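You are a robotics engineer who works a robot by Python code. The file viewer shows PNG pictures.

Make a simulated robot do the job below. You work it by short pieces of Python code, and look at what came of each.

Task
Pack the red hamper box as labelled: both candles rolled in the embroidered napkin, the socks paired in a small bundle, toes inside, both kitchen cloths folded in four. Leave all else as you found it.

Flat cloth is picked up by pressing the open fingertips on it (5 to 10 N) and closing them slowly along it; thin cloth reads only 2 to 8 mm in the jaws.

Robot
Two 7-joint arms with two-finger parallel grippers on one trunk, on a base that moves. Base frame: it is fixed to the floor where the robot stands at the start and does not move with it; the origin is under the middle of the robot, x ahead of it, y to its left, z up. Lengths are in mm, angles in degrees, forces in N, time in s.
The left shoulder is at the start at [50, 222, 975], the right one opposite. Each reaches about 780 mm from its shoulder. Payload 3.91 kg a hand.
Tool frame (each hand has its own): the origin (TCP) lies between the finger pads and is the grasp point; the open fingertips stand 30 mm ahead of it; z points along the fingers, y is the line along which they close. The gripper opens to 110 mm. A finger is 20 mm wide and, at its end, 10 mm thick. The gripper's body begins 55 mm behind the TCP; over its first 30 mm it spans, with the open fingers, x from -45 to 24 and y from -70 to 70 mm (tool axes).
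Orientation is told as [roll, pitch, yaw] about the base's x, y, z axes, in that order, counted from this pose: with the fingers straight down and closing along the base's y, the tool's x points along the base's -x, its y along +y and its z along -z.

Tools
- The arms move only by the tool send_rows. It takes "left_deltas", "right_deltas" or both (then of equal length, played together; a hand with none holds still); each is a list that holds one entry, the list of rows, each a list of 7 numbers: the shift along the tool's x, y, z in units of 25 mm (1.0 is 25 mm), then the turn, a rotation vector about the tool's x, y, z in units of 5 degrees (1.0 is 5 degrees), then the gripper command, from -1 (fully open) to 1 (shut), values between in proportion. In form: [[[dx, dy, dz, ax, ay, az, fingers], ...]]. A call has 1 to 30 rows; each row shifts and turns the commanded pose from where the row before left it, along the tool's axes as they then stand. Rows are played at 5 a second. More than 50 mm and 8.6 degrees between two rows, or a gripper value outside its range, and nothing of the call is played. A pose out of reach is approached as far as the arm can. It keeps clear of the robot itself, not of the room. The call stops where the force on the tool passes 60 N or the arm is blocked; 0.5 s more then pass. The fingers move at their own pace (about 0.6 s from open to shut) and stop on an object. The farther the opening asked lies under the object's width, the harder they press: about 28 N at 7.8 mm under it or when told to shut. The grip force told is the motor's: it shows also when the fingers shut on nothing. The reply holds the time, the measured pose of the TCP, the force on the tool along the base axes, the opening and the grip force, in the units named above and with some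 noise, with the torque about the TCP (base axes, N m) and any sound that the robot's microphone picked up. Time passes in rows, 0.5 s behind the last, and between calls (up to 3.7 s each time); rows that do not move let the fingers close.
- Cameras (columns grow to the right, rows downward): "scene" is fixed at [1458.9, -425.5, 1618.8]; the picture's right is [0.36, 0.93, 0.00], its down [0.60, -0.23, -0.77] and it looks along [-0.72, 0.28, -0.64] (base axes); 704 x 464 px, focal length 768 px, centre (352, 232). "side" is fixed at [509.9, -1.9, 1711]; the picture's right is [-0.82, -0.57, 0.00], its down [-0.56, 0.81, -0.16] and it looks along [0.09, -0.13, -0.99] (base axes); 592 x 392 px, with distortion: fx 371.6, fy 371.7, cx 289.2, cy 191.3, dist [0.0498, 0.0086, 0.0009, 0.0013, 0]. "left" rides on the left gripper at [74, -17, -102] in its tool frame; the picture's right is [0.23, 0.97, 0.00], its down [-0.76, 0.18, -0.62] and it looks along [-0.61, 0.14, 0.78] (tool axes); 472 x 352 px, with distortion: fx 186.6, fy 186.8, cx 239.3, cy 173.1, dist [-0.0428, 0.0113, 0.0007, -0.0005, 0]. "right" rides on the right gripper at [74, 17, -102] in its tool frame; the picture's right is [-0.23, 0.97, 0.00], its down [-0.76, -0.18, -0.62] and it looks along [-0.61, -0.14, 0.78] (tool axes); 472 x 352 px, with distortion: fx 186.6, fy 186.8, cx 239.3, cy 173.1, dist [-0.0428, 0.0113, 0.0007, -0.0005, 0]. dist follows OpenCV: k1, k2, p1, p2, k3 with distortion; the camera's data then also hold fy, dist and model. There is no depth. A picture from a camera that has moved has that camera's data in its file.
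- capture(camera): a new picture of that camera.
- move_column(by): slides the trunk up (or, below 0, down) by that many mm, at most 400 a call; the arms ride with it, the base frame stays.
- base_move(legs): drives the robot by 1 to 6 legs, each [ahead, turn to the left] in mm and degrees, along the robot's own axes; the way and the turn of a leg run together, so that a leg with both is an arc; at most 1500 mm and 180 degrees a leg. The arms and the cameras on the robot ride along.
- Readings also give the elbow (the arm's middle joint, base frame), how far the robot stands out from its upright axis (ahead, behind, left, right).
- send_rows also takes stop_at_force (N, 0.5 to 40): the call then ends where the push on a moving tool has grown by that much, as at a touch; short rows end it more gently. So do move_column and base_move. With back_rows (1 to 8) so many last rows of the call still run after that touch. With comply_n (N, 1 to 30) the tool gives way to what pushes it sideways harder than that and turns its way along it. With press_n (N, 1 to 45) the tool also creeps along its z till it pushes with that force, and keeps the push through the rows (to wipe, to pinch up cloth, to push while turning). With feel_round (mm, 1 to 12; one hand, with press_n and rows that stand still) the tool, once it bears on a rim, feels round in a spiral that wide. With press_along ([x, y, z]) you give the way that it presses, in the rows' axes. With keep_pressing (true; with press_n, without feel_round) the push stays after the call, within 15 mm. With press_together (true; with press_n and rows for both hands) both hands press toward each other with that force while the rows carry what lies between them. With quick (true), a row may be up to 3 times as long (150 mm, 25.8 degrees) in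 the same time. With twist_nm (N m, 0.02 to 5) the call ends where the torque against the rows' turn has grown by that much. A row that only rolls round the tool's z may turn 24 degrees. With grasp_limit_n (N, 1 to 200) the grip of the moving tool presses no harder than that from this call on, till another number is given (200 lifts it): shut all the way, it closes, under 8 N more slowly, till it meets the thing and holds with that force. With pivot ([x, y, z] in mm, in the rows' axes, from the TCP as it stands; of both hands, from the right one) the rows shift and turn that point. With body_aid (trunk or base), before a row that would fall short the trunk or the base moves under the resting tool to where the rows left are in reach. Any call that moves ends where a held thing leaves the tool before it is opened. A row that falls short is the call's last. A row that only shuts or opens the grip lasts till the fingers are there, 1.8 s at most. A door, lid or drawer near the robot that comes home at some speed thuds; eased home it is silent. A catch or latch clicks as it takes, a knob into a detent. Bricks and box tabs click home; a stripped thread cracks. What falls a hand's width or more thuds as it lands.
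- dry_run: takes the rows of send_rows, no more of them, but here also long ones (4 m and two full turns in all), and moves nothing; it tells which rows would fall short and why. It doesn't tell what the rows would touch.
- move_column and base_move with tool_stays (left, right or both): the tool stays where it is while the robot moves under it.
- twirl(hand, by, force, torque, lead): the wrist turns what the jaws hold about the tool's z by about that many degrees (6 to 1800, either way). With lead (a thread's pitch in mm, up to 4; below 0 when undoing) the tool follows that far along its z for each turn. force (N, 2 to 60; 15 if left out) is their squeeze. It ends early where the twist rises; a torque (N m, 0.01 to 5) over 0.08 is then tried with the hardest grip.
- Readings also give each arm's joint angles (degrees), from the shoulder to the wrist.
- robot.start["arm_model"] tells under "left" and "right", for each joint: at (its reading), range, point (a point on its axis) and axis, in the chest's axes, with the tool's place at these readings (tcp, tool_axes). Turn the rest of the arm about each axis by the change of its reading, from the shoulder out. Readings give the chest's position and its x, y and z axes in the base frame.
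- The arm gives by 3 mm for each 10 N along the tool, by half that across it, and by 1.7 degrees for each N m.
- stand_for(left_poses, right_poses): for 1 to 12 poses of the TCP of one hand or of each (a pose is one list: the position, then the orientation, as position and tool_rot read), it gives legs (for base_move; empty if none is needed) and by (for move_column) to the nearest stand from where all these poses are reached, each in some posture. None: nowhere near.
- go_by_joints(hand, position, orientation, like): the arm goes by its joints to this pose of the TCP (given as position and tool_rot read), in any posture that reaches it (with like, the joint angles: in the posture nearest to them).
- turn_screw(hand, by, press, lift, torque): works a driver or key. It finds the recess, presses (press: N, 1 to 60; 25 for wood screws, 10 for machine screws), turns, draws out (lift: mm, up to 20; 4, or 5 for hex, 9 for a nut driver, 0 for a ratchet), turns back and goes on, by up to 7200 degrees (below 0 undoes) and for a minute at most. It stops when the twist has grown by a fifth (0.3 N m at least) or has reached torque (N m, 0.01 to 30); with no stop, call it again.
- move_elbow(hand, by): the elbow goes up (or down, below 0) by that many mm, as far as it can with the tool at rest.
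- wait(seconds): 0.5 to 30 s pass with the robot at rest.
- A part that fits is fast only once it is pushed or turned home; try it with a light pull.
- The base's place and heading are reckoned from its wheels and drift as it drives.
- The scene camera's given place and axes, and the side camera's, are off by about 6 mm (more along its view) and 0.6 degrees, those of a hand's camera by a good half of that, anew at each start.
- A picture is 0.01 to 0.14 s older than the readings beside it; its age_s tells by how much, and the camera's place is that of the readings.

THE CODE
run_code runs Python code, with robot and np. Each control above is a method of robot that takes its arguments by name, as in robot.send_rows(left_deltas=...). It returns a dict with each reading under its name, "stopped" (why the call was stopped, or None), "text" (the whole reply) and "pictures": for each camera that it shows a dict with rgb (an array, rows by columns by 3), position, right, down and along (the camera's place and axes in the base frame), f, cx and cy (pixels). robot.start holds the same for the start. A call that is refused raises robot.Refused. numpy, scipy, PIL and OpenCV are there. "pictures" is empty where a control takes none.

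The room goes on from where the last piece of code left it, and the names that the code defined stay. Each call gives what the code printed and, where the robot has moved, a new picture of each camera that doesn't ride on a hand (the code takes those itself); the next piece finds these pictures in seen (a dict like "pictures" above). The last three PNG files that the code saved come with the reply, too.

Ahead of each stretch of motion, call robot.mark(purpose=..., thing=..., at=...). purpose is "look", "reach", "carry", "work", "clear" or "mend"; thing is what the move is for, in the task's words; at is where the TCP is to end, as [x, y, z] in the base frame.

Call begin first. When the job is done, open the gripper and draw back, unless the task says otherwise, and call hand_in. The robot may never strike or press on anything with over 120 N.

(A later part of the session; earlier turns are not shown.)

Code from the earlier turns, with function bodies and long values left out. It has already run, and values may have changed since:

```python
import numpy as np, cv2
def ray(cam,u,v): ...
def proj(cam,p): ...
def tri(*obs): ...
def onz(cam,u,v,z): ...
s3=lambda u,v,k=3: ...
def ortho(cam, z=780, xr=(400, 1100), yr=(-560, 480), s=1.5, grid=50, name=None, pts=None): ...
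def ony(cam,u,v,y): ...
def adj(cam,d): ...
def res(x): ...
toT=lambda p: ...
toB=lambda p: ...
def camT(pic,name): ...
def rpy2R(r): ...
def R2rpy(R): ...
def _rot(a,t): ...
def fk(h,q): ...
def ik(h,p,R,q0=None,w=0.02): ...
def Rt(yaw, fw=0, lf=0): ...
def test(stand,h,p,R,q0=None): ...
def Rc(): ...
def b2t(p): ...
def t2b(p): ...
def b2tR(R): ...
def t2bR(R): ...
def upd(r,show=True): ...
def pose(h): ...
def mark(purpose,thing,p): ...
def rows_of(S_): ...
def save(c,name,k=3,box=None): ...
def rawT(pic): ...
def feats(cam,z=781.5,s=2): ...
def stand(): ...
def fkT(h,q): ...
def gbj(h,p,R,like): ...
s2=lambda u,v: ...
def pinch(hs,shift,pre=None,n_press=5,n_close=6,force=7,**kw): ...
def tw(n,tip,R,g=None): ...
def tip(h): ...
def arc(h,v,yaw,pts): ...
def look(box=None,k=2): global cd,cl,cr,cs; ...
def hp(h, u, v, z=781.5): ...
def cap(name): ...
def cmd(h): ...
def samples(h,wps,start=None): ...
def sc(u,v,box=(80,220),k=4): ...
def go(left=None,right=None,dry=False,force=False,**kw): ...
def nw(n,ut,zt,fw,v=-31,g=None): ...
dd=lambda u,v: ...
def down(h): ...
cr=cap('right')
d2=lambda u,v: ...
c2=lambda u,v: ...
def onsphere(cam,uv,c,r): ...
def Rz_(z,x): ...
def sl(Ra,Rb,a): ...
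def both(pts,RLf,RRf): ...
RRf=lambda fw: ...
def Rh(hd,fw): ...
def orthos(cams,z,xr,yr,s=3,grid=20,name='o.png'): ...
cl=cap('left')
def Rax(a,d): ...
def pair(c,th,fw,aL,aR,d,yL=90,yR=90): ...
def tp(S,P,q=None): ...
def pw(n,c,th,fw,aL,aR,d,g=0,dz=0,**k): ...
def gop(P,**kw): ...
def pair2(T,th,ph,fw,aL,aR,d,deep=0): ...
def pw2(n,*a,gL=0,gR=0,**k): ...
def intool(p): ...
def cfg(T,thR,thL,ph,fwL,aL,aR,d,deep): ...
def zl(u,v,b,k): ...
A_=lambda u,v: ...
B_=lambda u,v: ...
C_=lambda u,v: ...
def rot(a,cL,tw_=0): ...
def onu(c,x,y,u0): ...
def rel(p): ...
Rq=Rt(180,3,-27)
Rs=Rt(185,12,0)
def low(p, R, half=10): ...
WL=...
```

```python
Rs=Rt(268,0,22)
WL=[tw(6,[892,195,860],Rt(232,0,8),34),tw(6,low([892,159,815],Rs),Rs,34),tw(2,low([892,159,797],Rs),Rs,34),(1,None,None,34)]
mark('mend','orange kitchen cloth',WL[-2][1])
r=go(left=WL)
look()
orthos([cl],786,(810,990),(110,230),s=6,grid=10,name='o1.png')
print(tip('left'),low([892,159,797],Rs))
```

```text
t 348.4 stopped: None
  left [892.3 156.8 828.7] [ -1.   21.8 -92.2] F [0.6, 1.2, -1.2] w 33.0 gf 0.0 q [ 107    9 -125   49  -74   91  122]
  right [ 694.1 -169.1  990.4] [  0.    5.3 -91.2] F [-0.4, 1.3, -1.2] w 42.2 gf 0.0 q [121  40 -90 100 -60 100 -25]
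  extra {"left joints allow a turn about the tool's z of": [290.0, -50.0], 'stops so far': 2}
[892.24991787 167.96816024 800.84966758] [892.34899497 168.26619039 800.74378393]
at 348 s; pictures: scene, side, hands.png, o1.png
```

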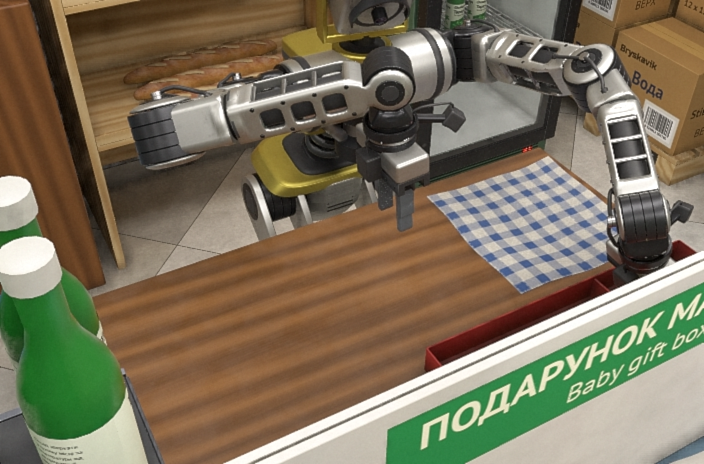

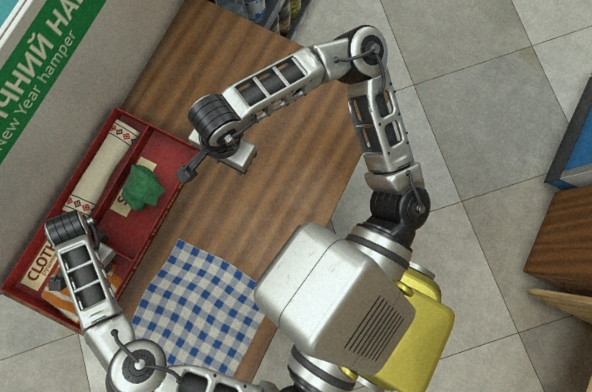

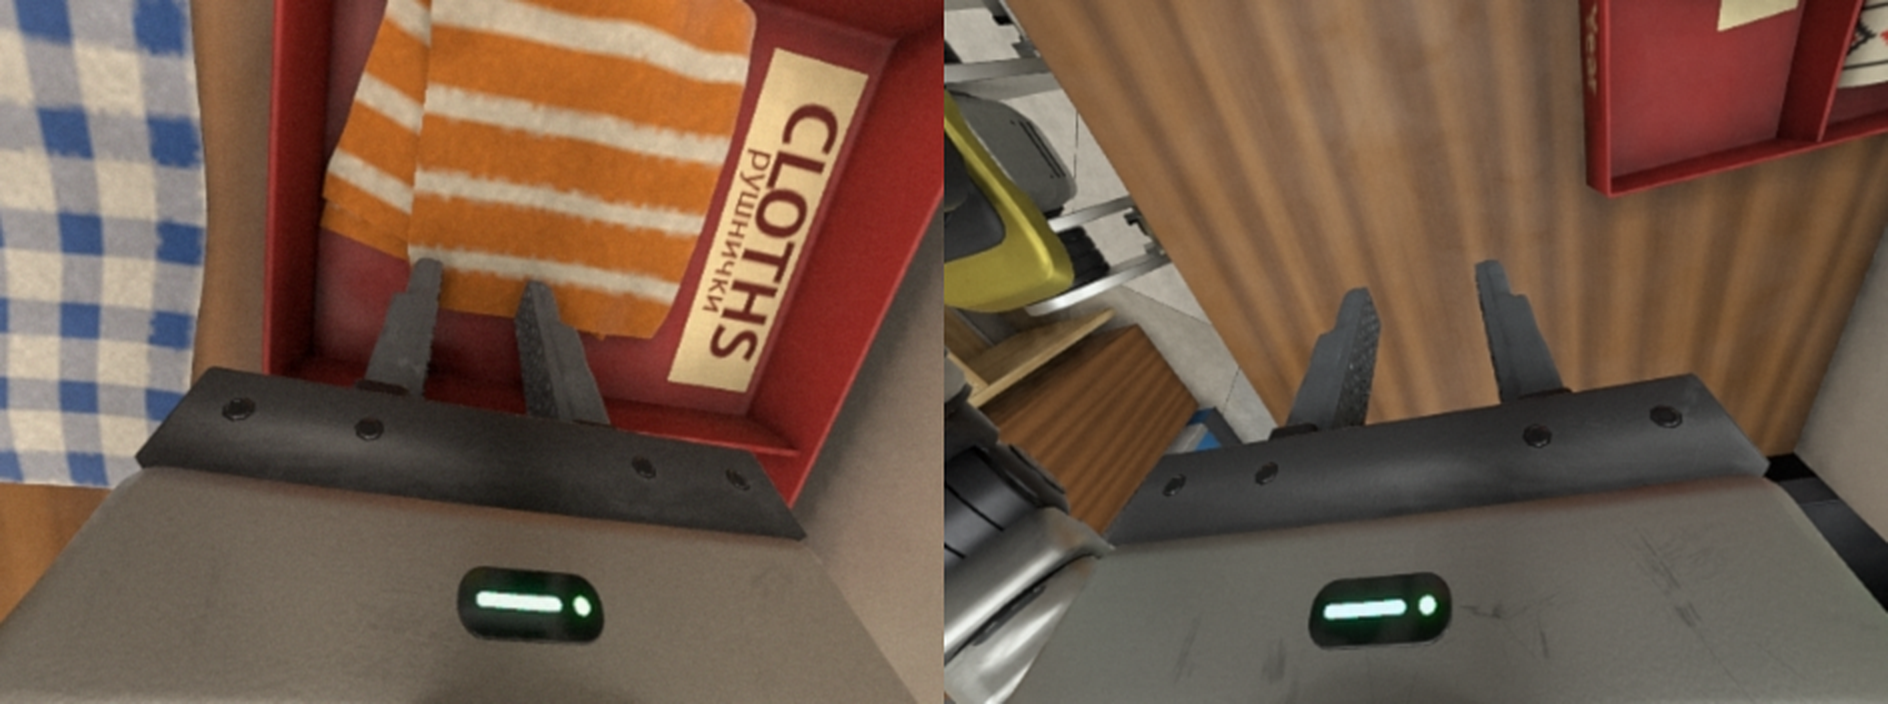

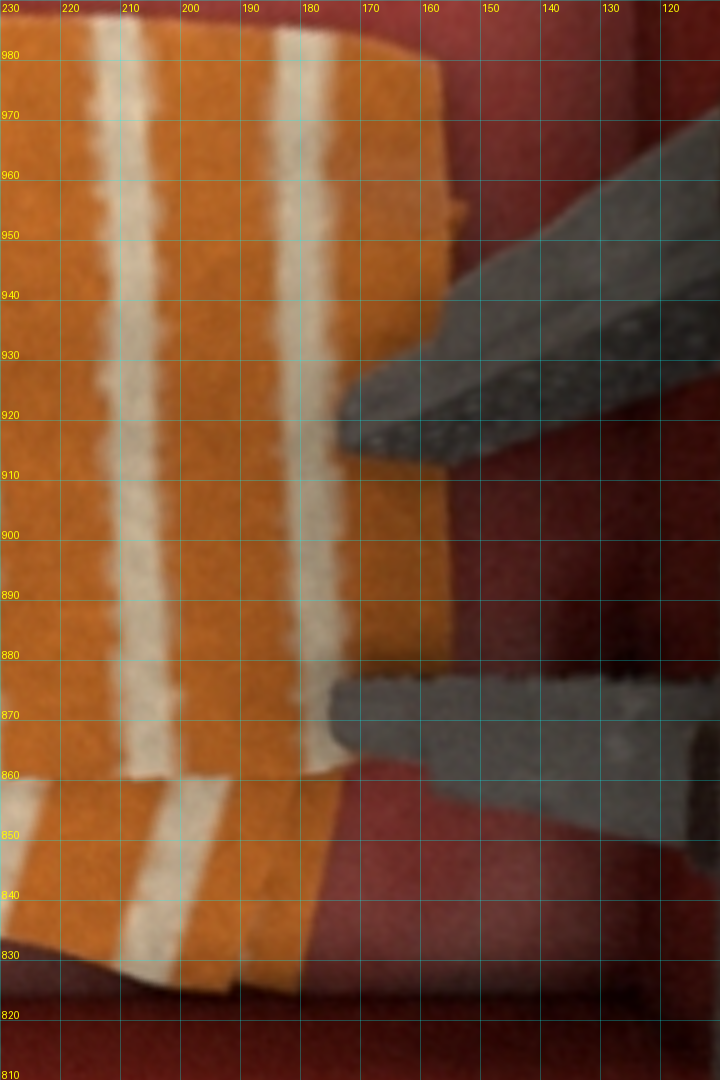

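```python
mark('mend','orange kitchen cloth',low([905,160,785],Rs)-30*Rs[:,2])
r=go(left=[tw(2,low([894,160.3,788.5],Rs),Rs,34)])
p0=pose('left')[0]
r=go(left=[(3,None,None,34),(8,p0+[11,-0.4,0],None,0),(2,None,None,0)],press_n=6,press_along=down('left'))
print(tip('left'))
look()
save(cl,'a.png',6,(150,70,350,200))
```

```text
t 349.2 stopped: None
  left [894.6 158.6 819.8] [ -0.7  22.2 -92.2] F [0.8, 1.2, -0.8] w 33.0 gf 0.1 q [ 106    9 -126   48  -74   90  122]
  right [ 694.  -169.1  990.4] [  0.    5.3 -91.2] F [-0.4, 1.3, -1.2] w 42.2 gf 0.0 q [121  40 -90 100 -60 100 -25]
  extra {"left joints allow a turn about the tool's z of": [290.0, -50.0], 'stops so far': 2}
t 357.0 stopped: None
  left [904.9 157.9 817.6] [ -0.4  22.1 -91.9] F [-0.9, 0.6, 5.1] w 3.3 gf 6.4 q [ 104    6 -125   43  -74   90  119]
  right [ 693.6 -169.2  990.6] [  0.1   5.3 -91.2] F [-0.1, 1.1, -0.8] w 42.2 gf 0.0 q [121  40 -90 100 -60 100 -25]
  extra {'left_mean force': [-1.22, 0.31, 5.96], 'right_mean force': [-0.12, 1.08, -0.88], "left joints allow a turn about the tool's z of": [290.0, -50.0], 'stops so far': 2}
[905.01619894 169.17383049 789.80481844]
at 357 s; pictures: scene, side, hands.png, a.png
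```

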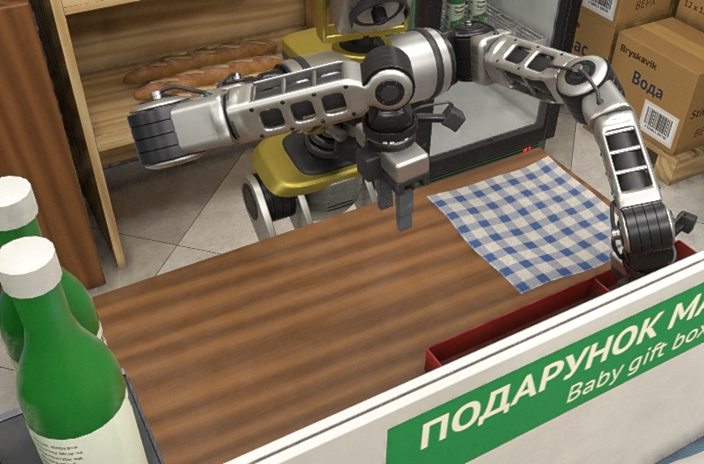

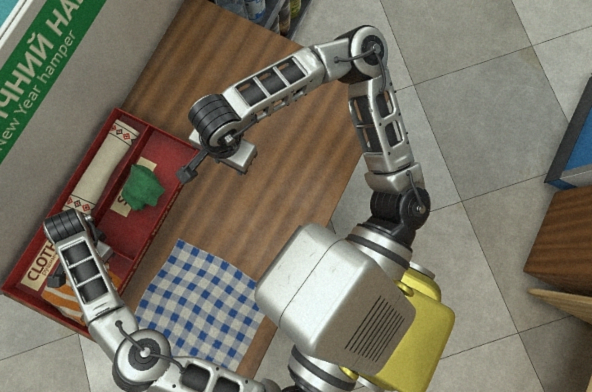

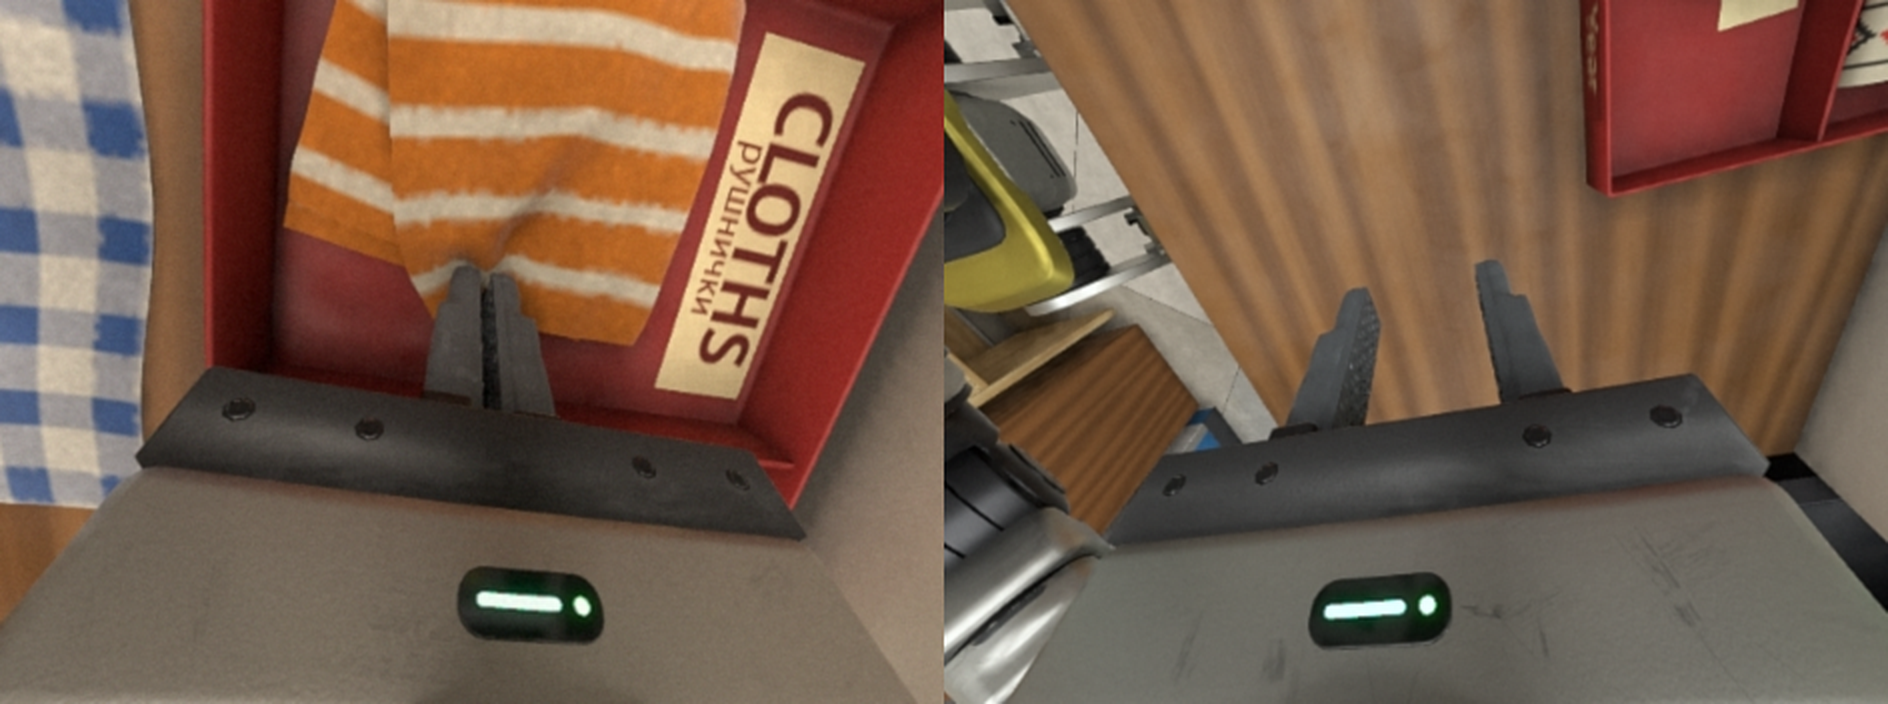

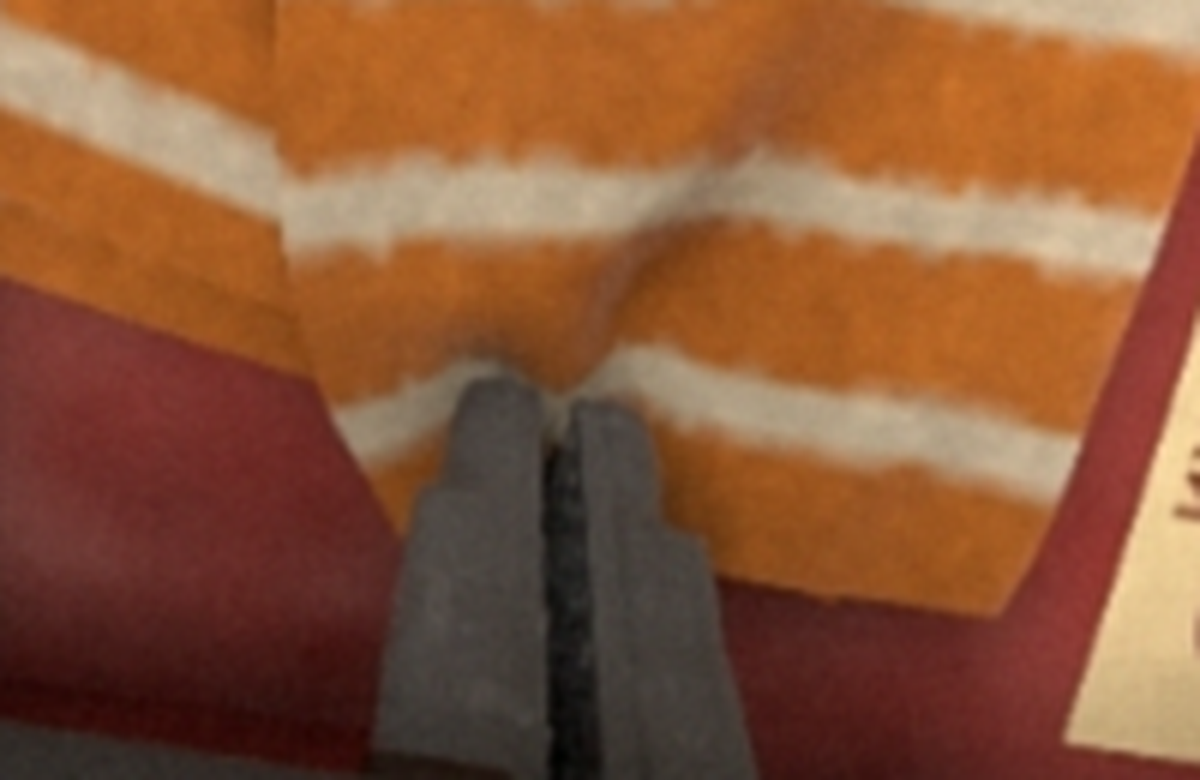

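```python
Rs2=Rt(256,0,18)
mark('mend','orange kitchen cloth',low([872,184,796],Rs2)-30*Rs2[:,2])
r=go(left=[tw(3,low([900,165,803],Rs),Rs,0),tw(5,low([873,185,801],Rs2),Rs2,0),tw(2,low([872,184,794],Rs2),Rs2,0)])
look()
orthos([cl],788,(810,1010),(130,300),s=5,grid=10,name='o1.png')
```

```text
t 359.3 stopped: None
  left [874.6 183.7 823.5] [  -5.    17.3 -105.2] F [0.9, 0.2, -1.1] w 2.6 gf 3.7 q [ 109   18 -124   60  -74   88  112]
  right [ 694.1 -169.2  990.5] [  0.    5.3 -91.2] F [-0.1, 1.6, -1.7] w 42.2 gf 0.1 q [121  40 -90 100 -60 100 -25]
  extra {"left joints allow a turn about the tool's z of": [280.0, -60.0], 'stops so far': 2}
at 359 s; pictures: scene, side, hands.png, o1.png
```

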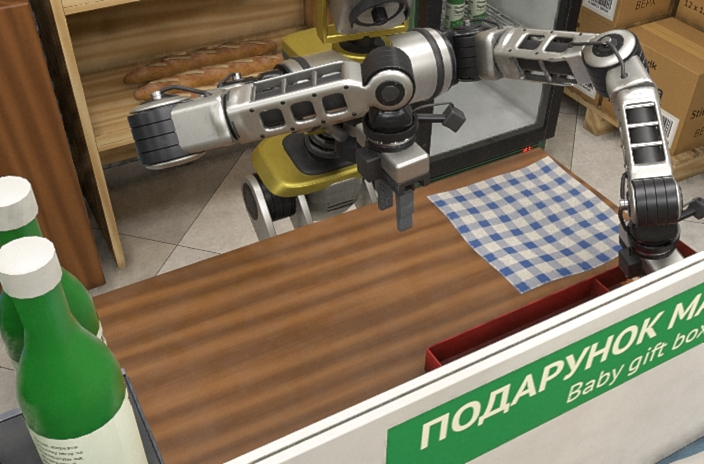

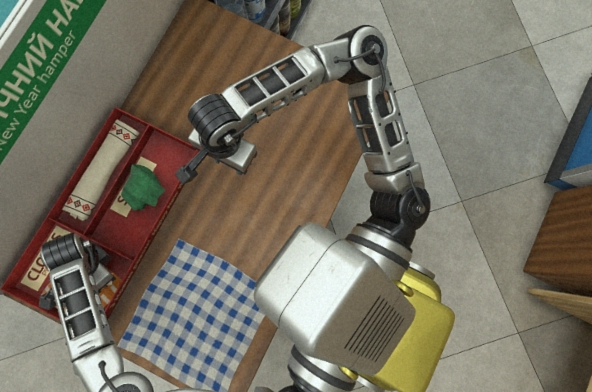

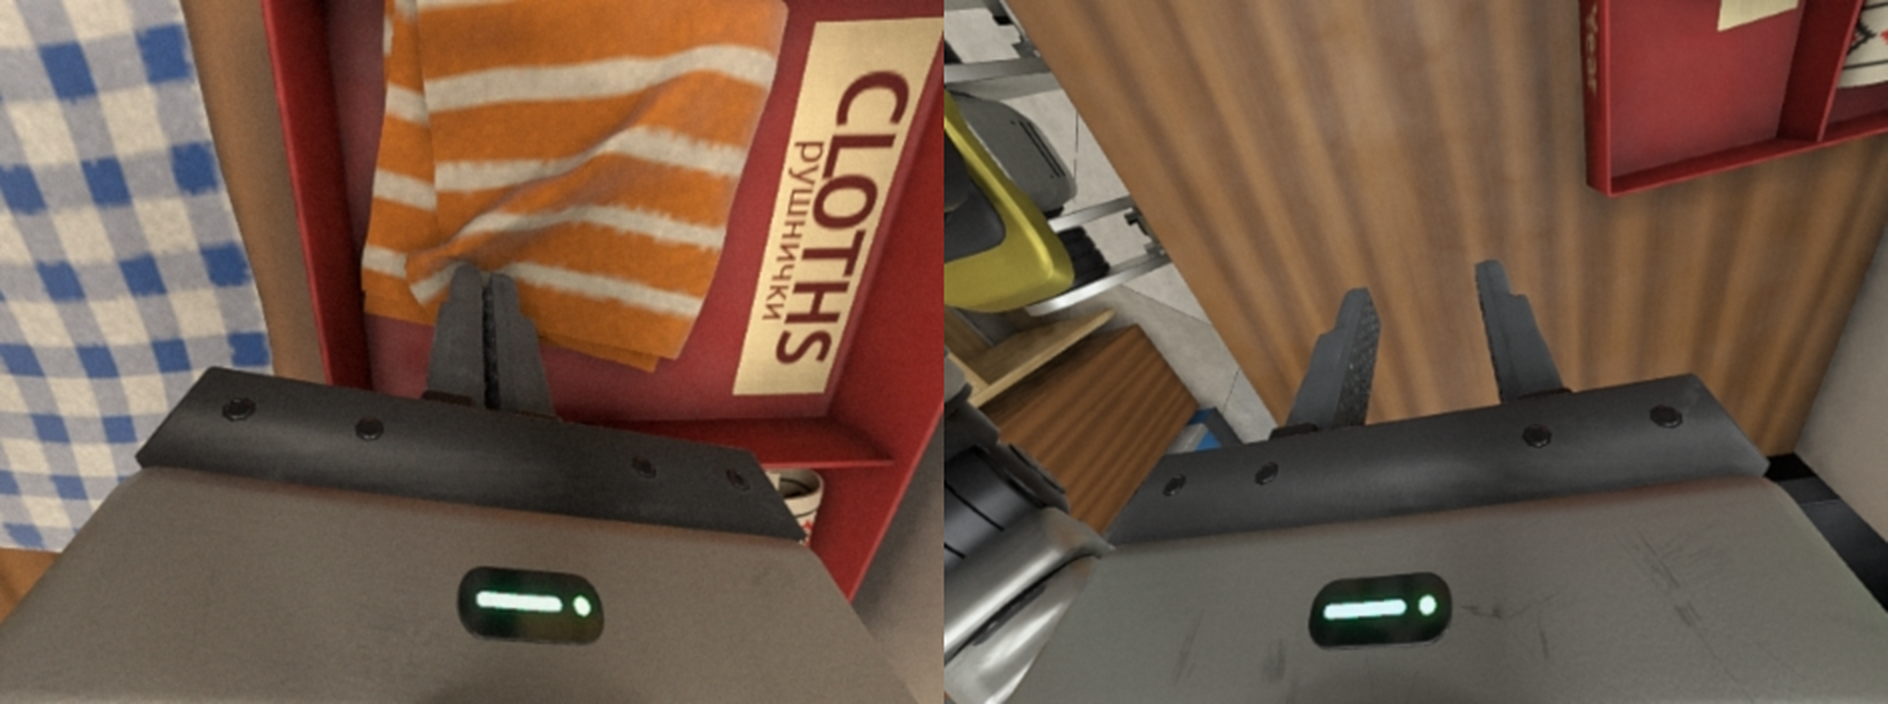

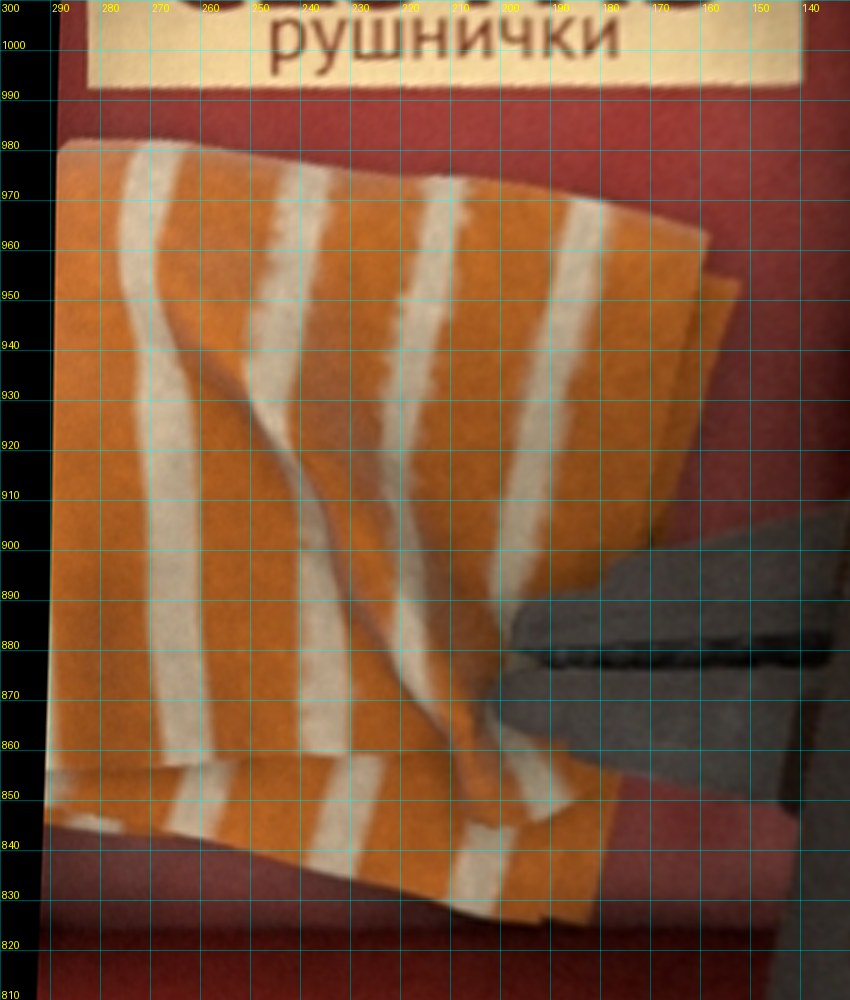

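```python
mark('clear','orange kitchen cloth',[800,255,930])
r=go(left=[tw(3,low([862,185,793],Rs2),Rs2,26),tw(3,low([862,184,830],Rs2),Rs2,30),tw(5,[830,225,895],Rt(265,4,4),44),(1,None,None,44)])
look()
orthos([cl,cd],788,(800,1020),(120,310),s=4.5,grid=20,name='o1.png')
```

```text
t 362.2 stopped: None
  left [827.2 222.5 924.2] [  3.7   4.5 -94.8] F [1.0, -0.1, 0.5] w 44.7 gf 0.1 q [ 124   37 -118   79  -69   89  121]
  right [ 694.1 -169.1  990.4] [  0.    5.3 -91.2] F [-0.5, 1.7, -2.1] w 42.2 gf 0.1 q [121  40 -90 100 -60 100 -25]
  extra {"left joints allow a turn about the tool's z of": [290.0, -60.0], 'stops so far': 2}
at 362 s; pictures: scene, side, hands.png, o1.png
```

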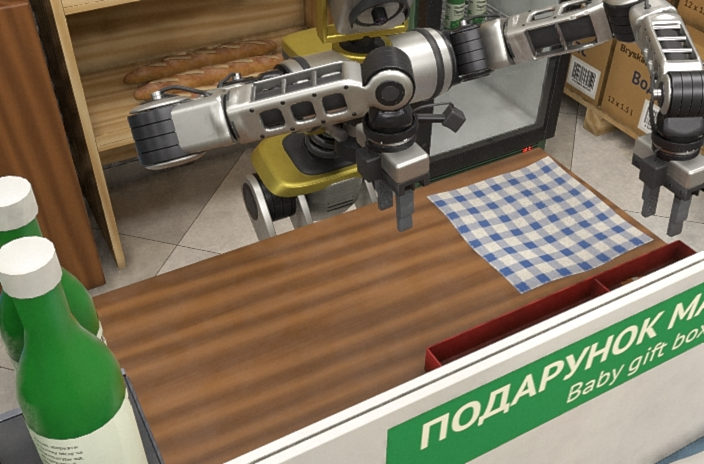

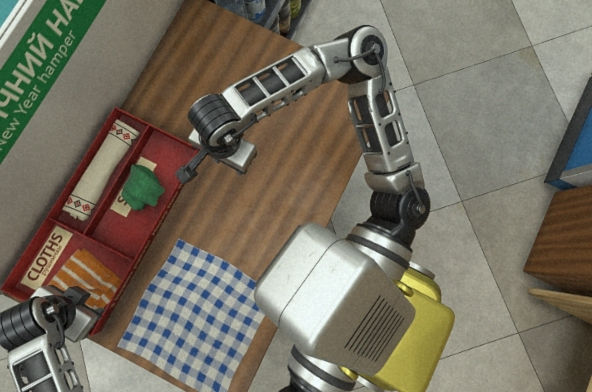

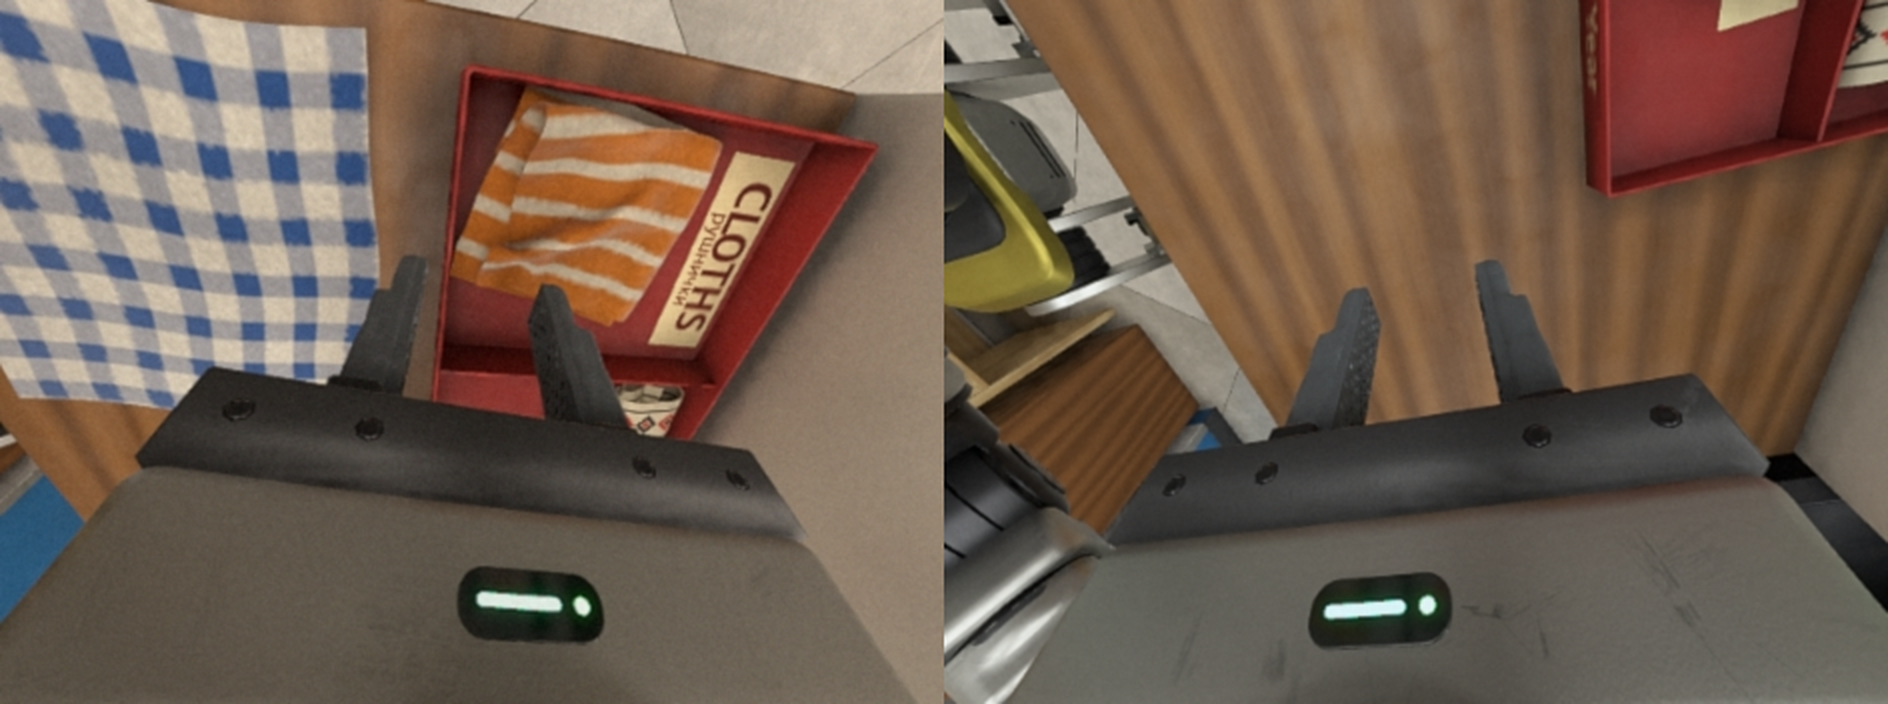

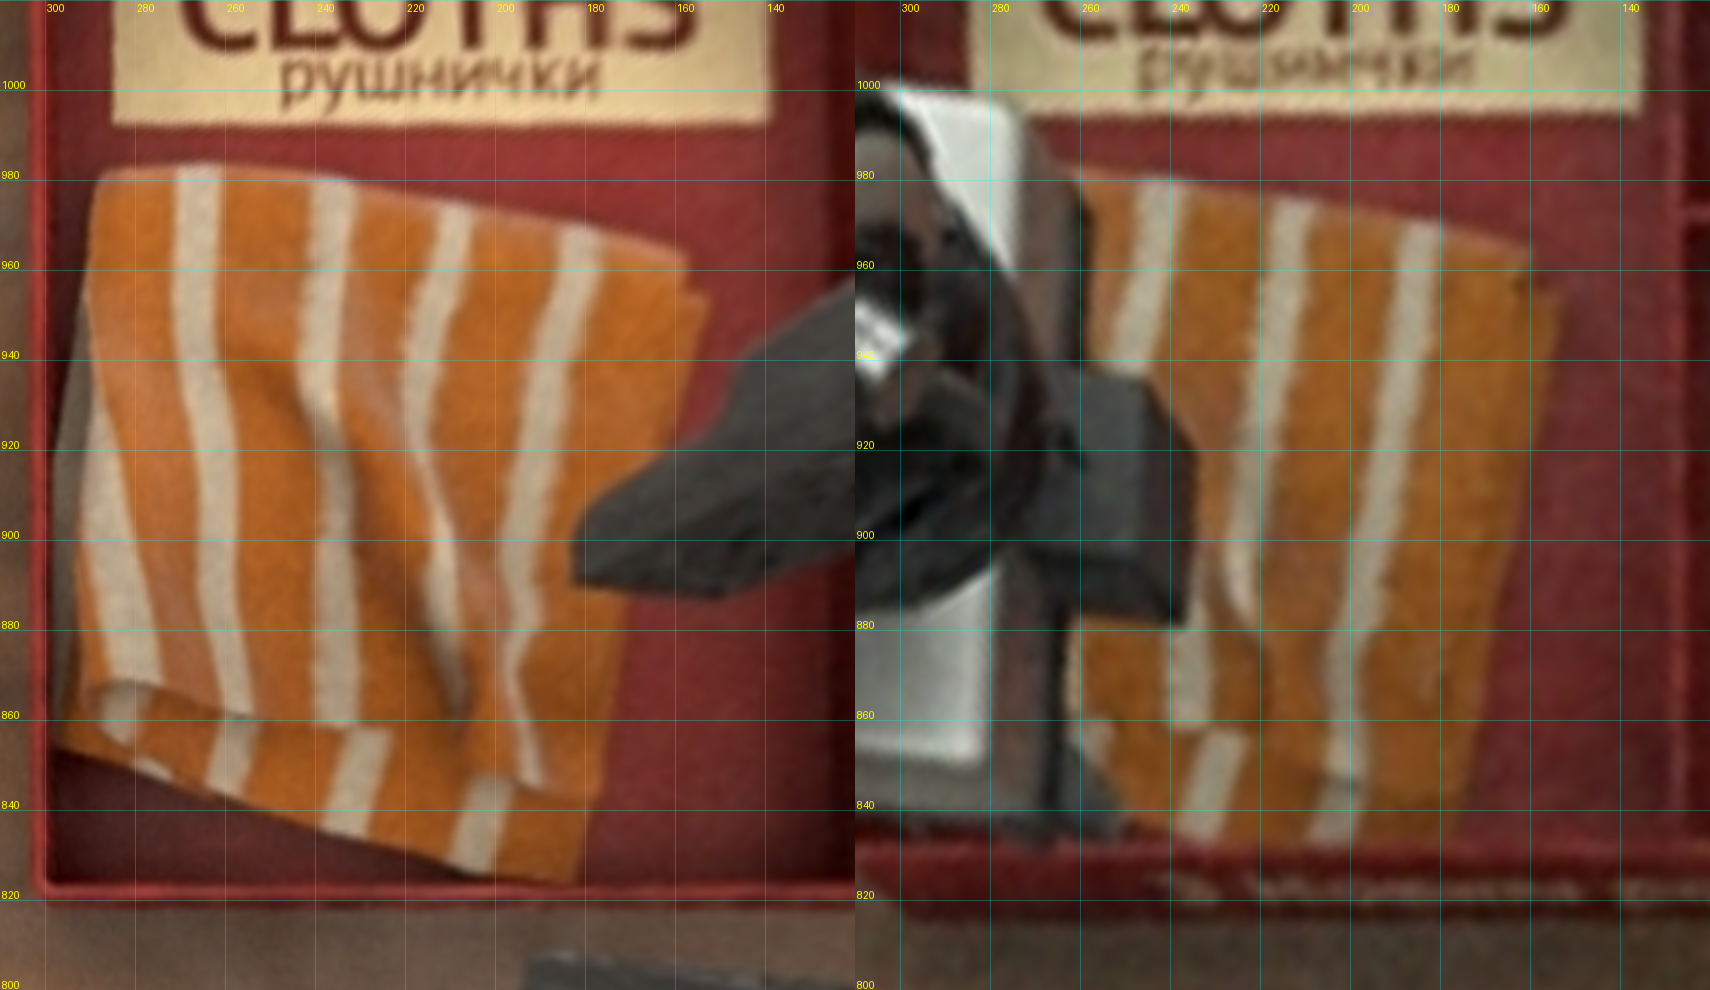

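```python
Rb_=Rt(270,0,0)
WL=[tw(5,[700,275,880],Rb_,52),tw(4,[628,295,825],Rb_,52),tw(3,[623,296,793],Rb_,52),(1,None,None,52)]
WR=[tw(5,[650,-30,895],Rb_,52),tw(4,[624,38,825],Rb_,52),tw(3,[623,43,793],Rb_,52),(1,None,None,52)]
mark('reach','blue kitchen cloth',[623,296,812])
r=go(left=WL,right=WR)
look()
orthos([cl,cr],781.5,(460,790),(0,340),s=2.6,grid=20,name='o1.png')
```

```text
t 365.0 stopped: None
  left [623.6 296.6 822.5] [  0.2  -0.2 -90.1] F [0.9, -0.5, 0.8] w 50.6 gf 0.1 q [ 132   82 -125  129  -82   91  136]
  right [623.   42.5 822.6] [ -0.2   0.  -89.9] F [0.3, 1.3, -0.3] w 50.4 gf 0.0 q [ 109    2 -100  102  -72   77    5]
  extra {"left joints allow a turn about the tool's z of": [300.0, -30.0], "right joints allow a turn about the tool's z of": [200.0, -180.0], 'stops so far': 2}
at 365 s; pictures: scene, side, hands.png, o1.png
```

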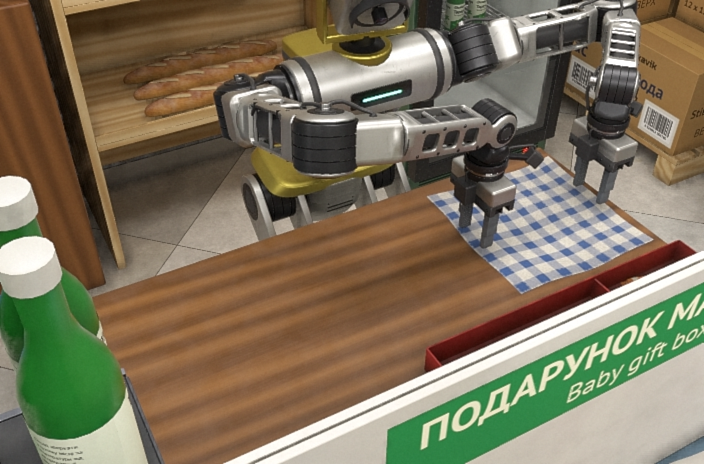

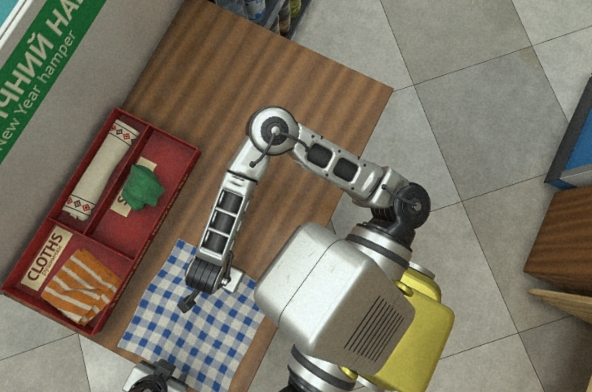

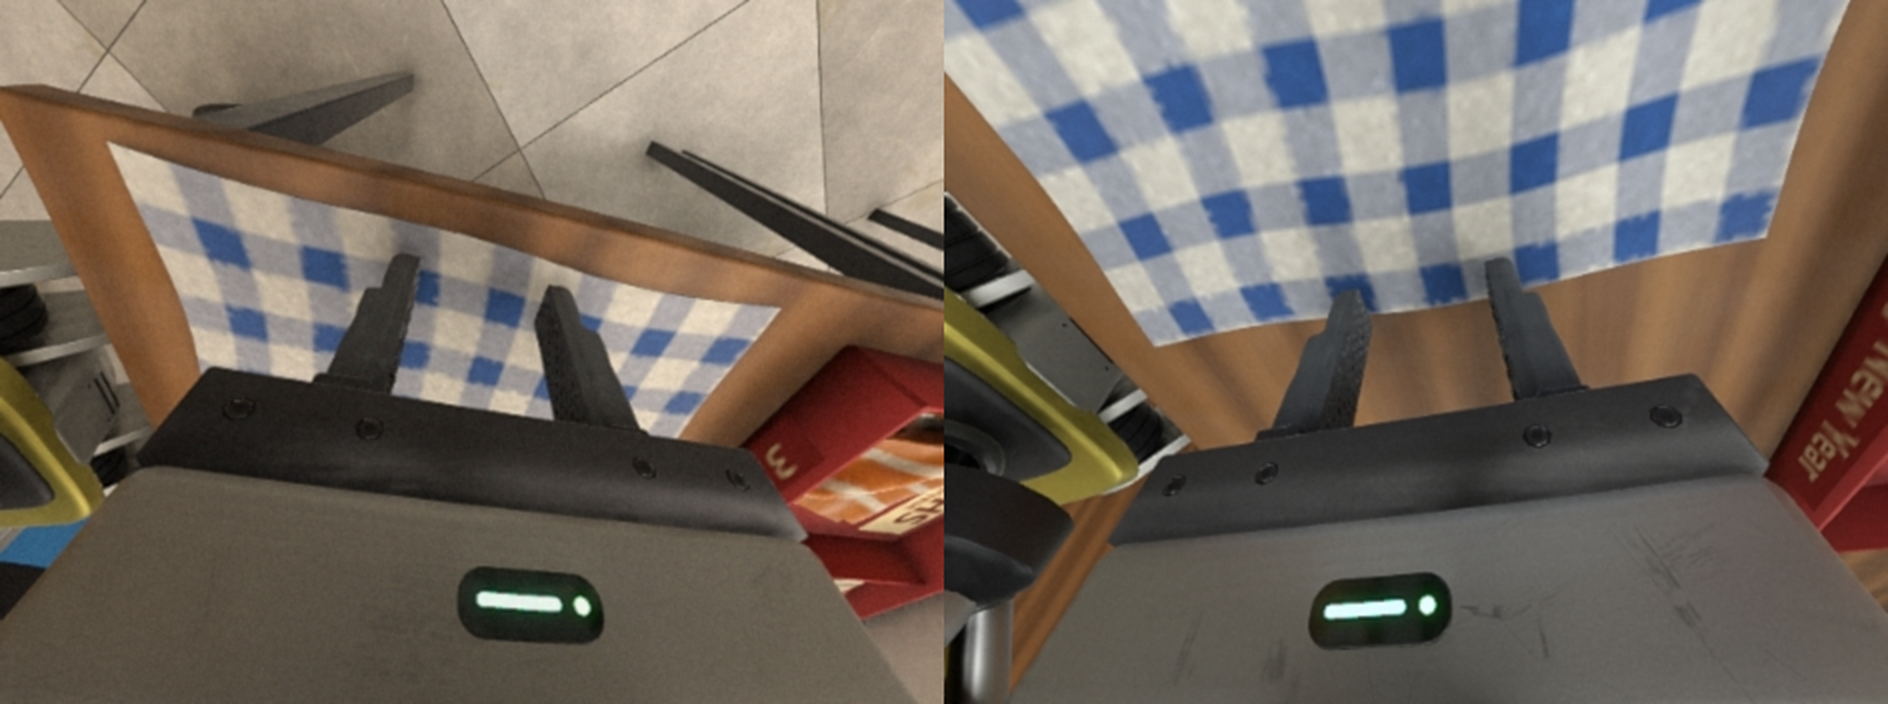

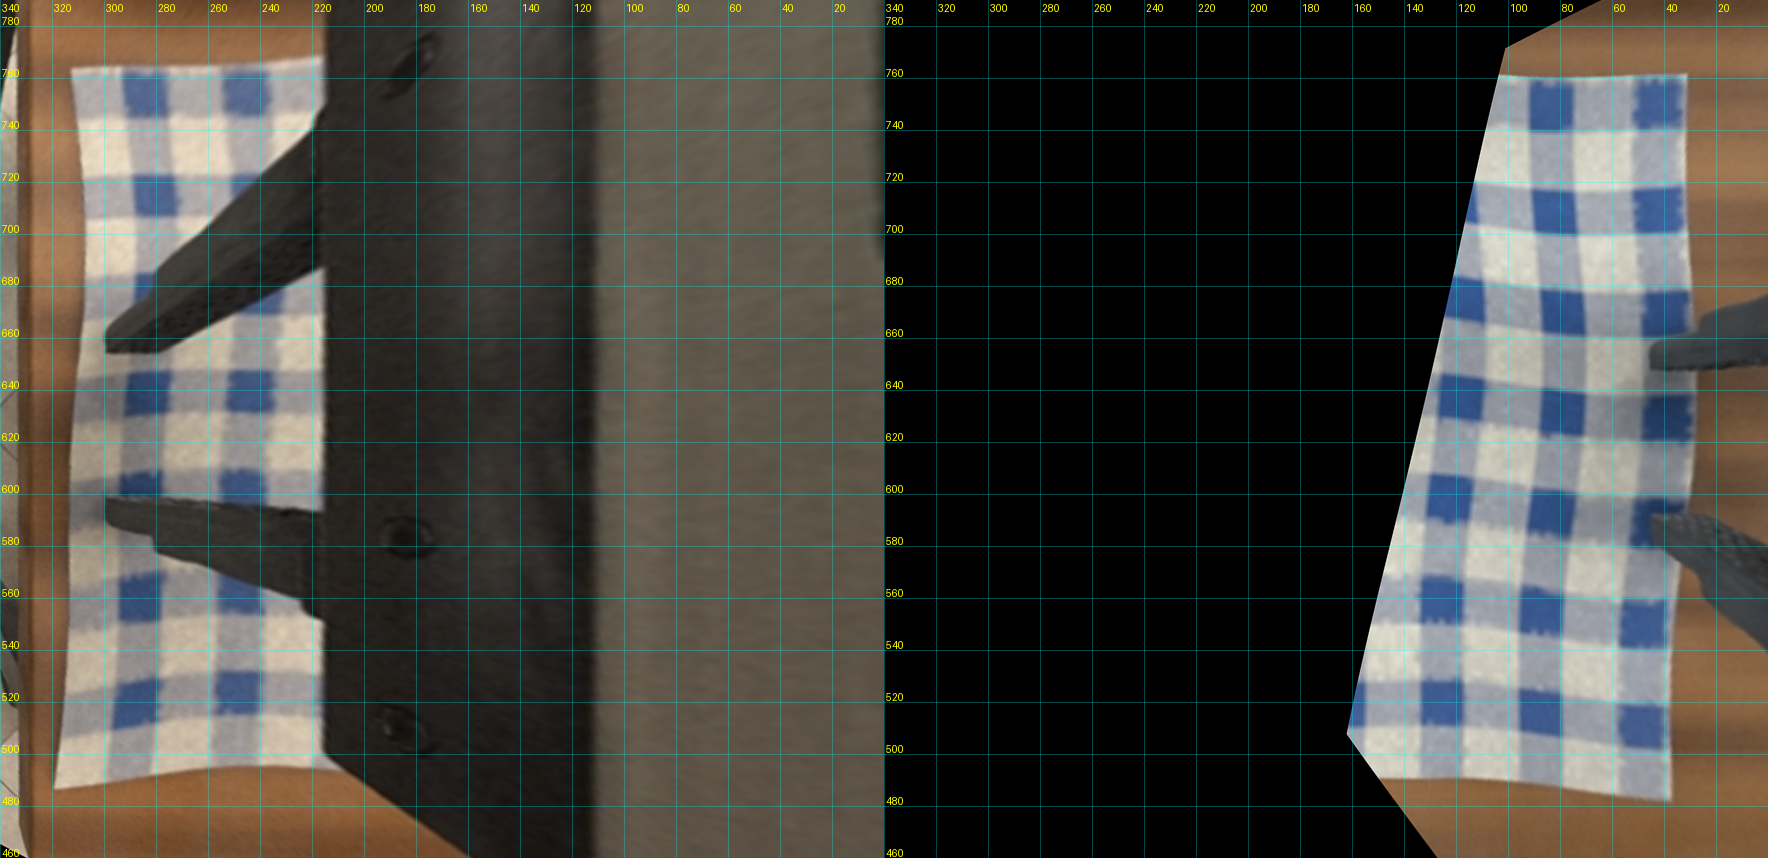

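```python
mark('reach','blue kitchen cloth',[626,298,812])
r=go(left=[tw(2,[626,298,785],Rb_,52)],right=[tw(2,[623,45,785],Rb_,52)])
W=[(3,None,None,52),(9,None,None,0),(2,None,None,0)]
r=go(left=W,right=W,press_n=7)
print(tip('left'),tip('right'))
look(box=(400,100,680,310),k=4)
```

```text
t 366.0 stopped: None
  left [625.9 297.4 815.5] [ -0.2   0.1 -90.1] F [0.3, 0.7, 0.1] w 50.6 gf 0.0 q [ 130   82 -126  129  -83   90  136]
  right [622.9  45.7 815.3] [ -0.1   0.  -89.9] F [0.8, 1.0, -0.5] w 50.4 gf 0.0 q [ 109    1 -101  102  -73   77    6]
  extra {"left joints allow a turn about the tool's z of": [300.0, -30.0], "right joints allow a turn about the tool's z of": [200.0, -180.0], 'stops so far': 2}
t 370.8 stopped: None
  left [625.9 297.  811.6] [  0.3   0.3 -90.2] F [0.5, 1.2, 7.5] w 2.4 gf 28.3 q [ 129   82 -126  129  -84   90  136]
  right [622.9  46.1 811.7] [  0.1   0.  -89.9] F [-0.5, -0.1, 6.7] w 2.4 gf 27.6 q [ 108    1 -101  102  -74   76    6]
  extra {'left_mean force': [0.01, 0.93, 6.5], 'right_mean force': [0.32, -0.15, 6.52], "left joints allow a turn about the tool's z of": [300.0, -30.0], "right joints allow a turn about the tool's z of": [200.0, -180.0], 'stops so far': 2}
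[626.04621758 297.12809554 781.60082246] [622.99248667  46.14828222 781.70004569]
at 371 s; pictures: scene, side, hands.png, scene.png
```

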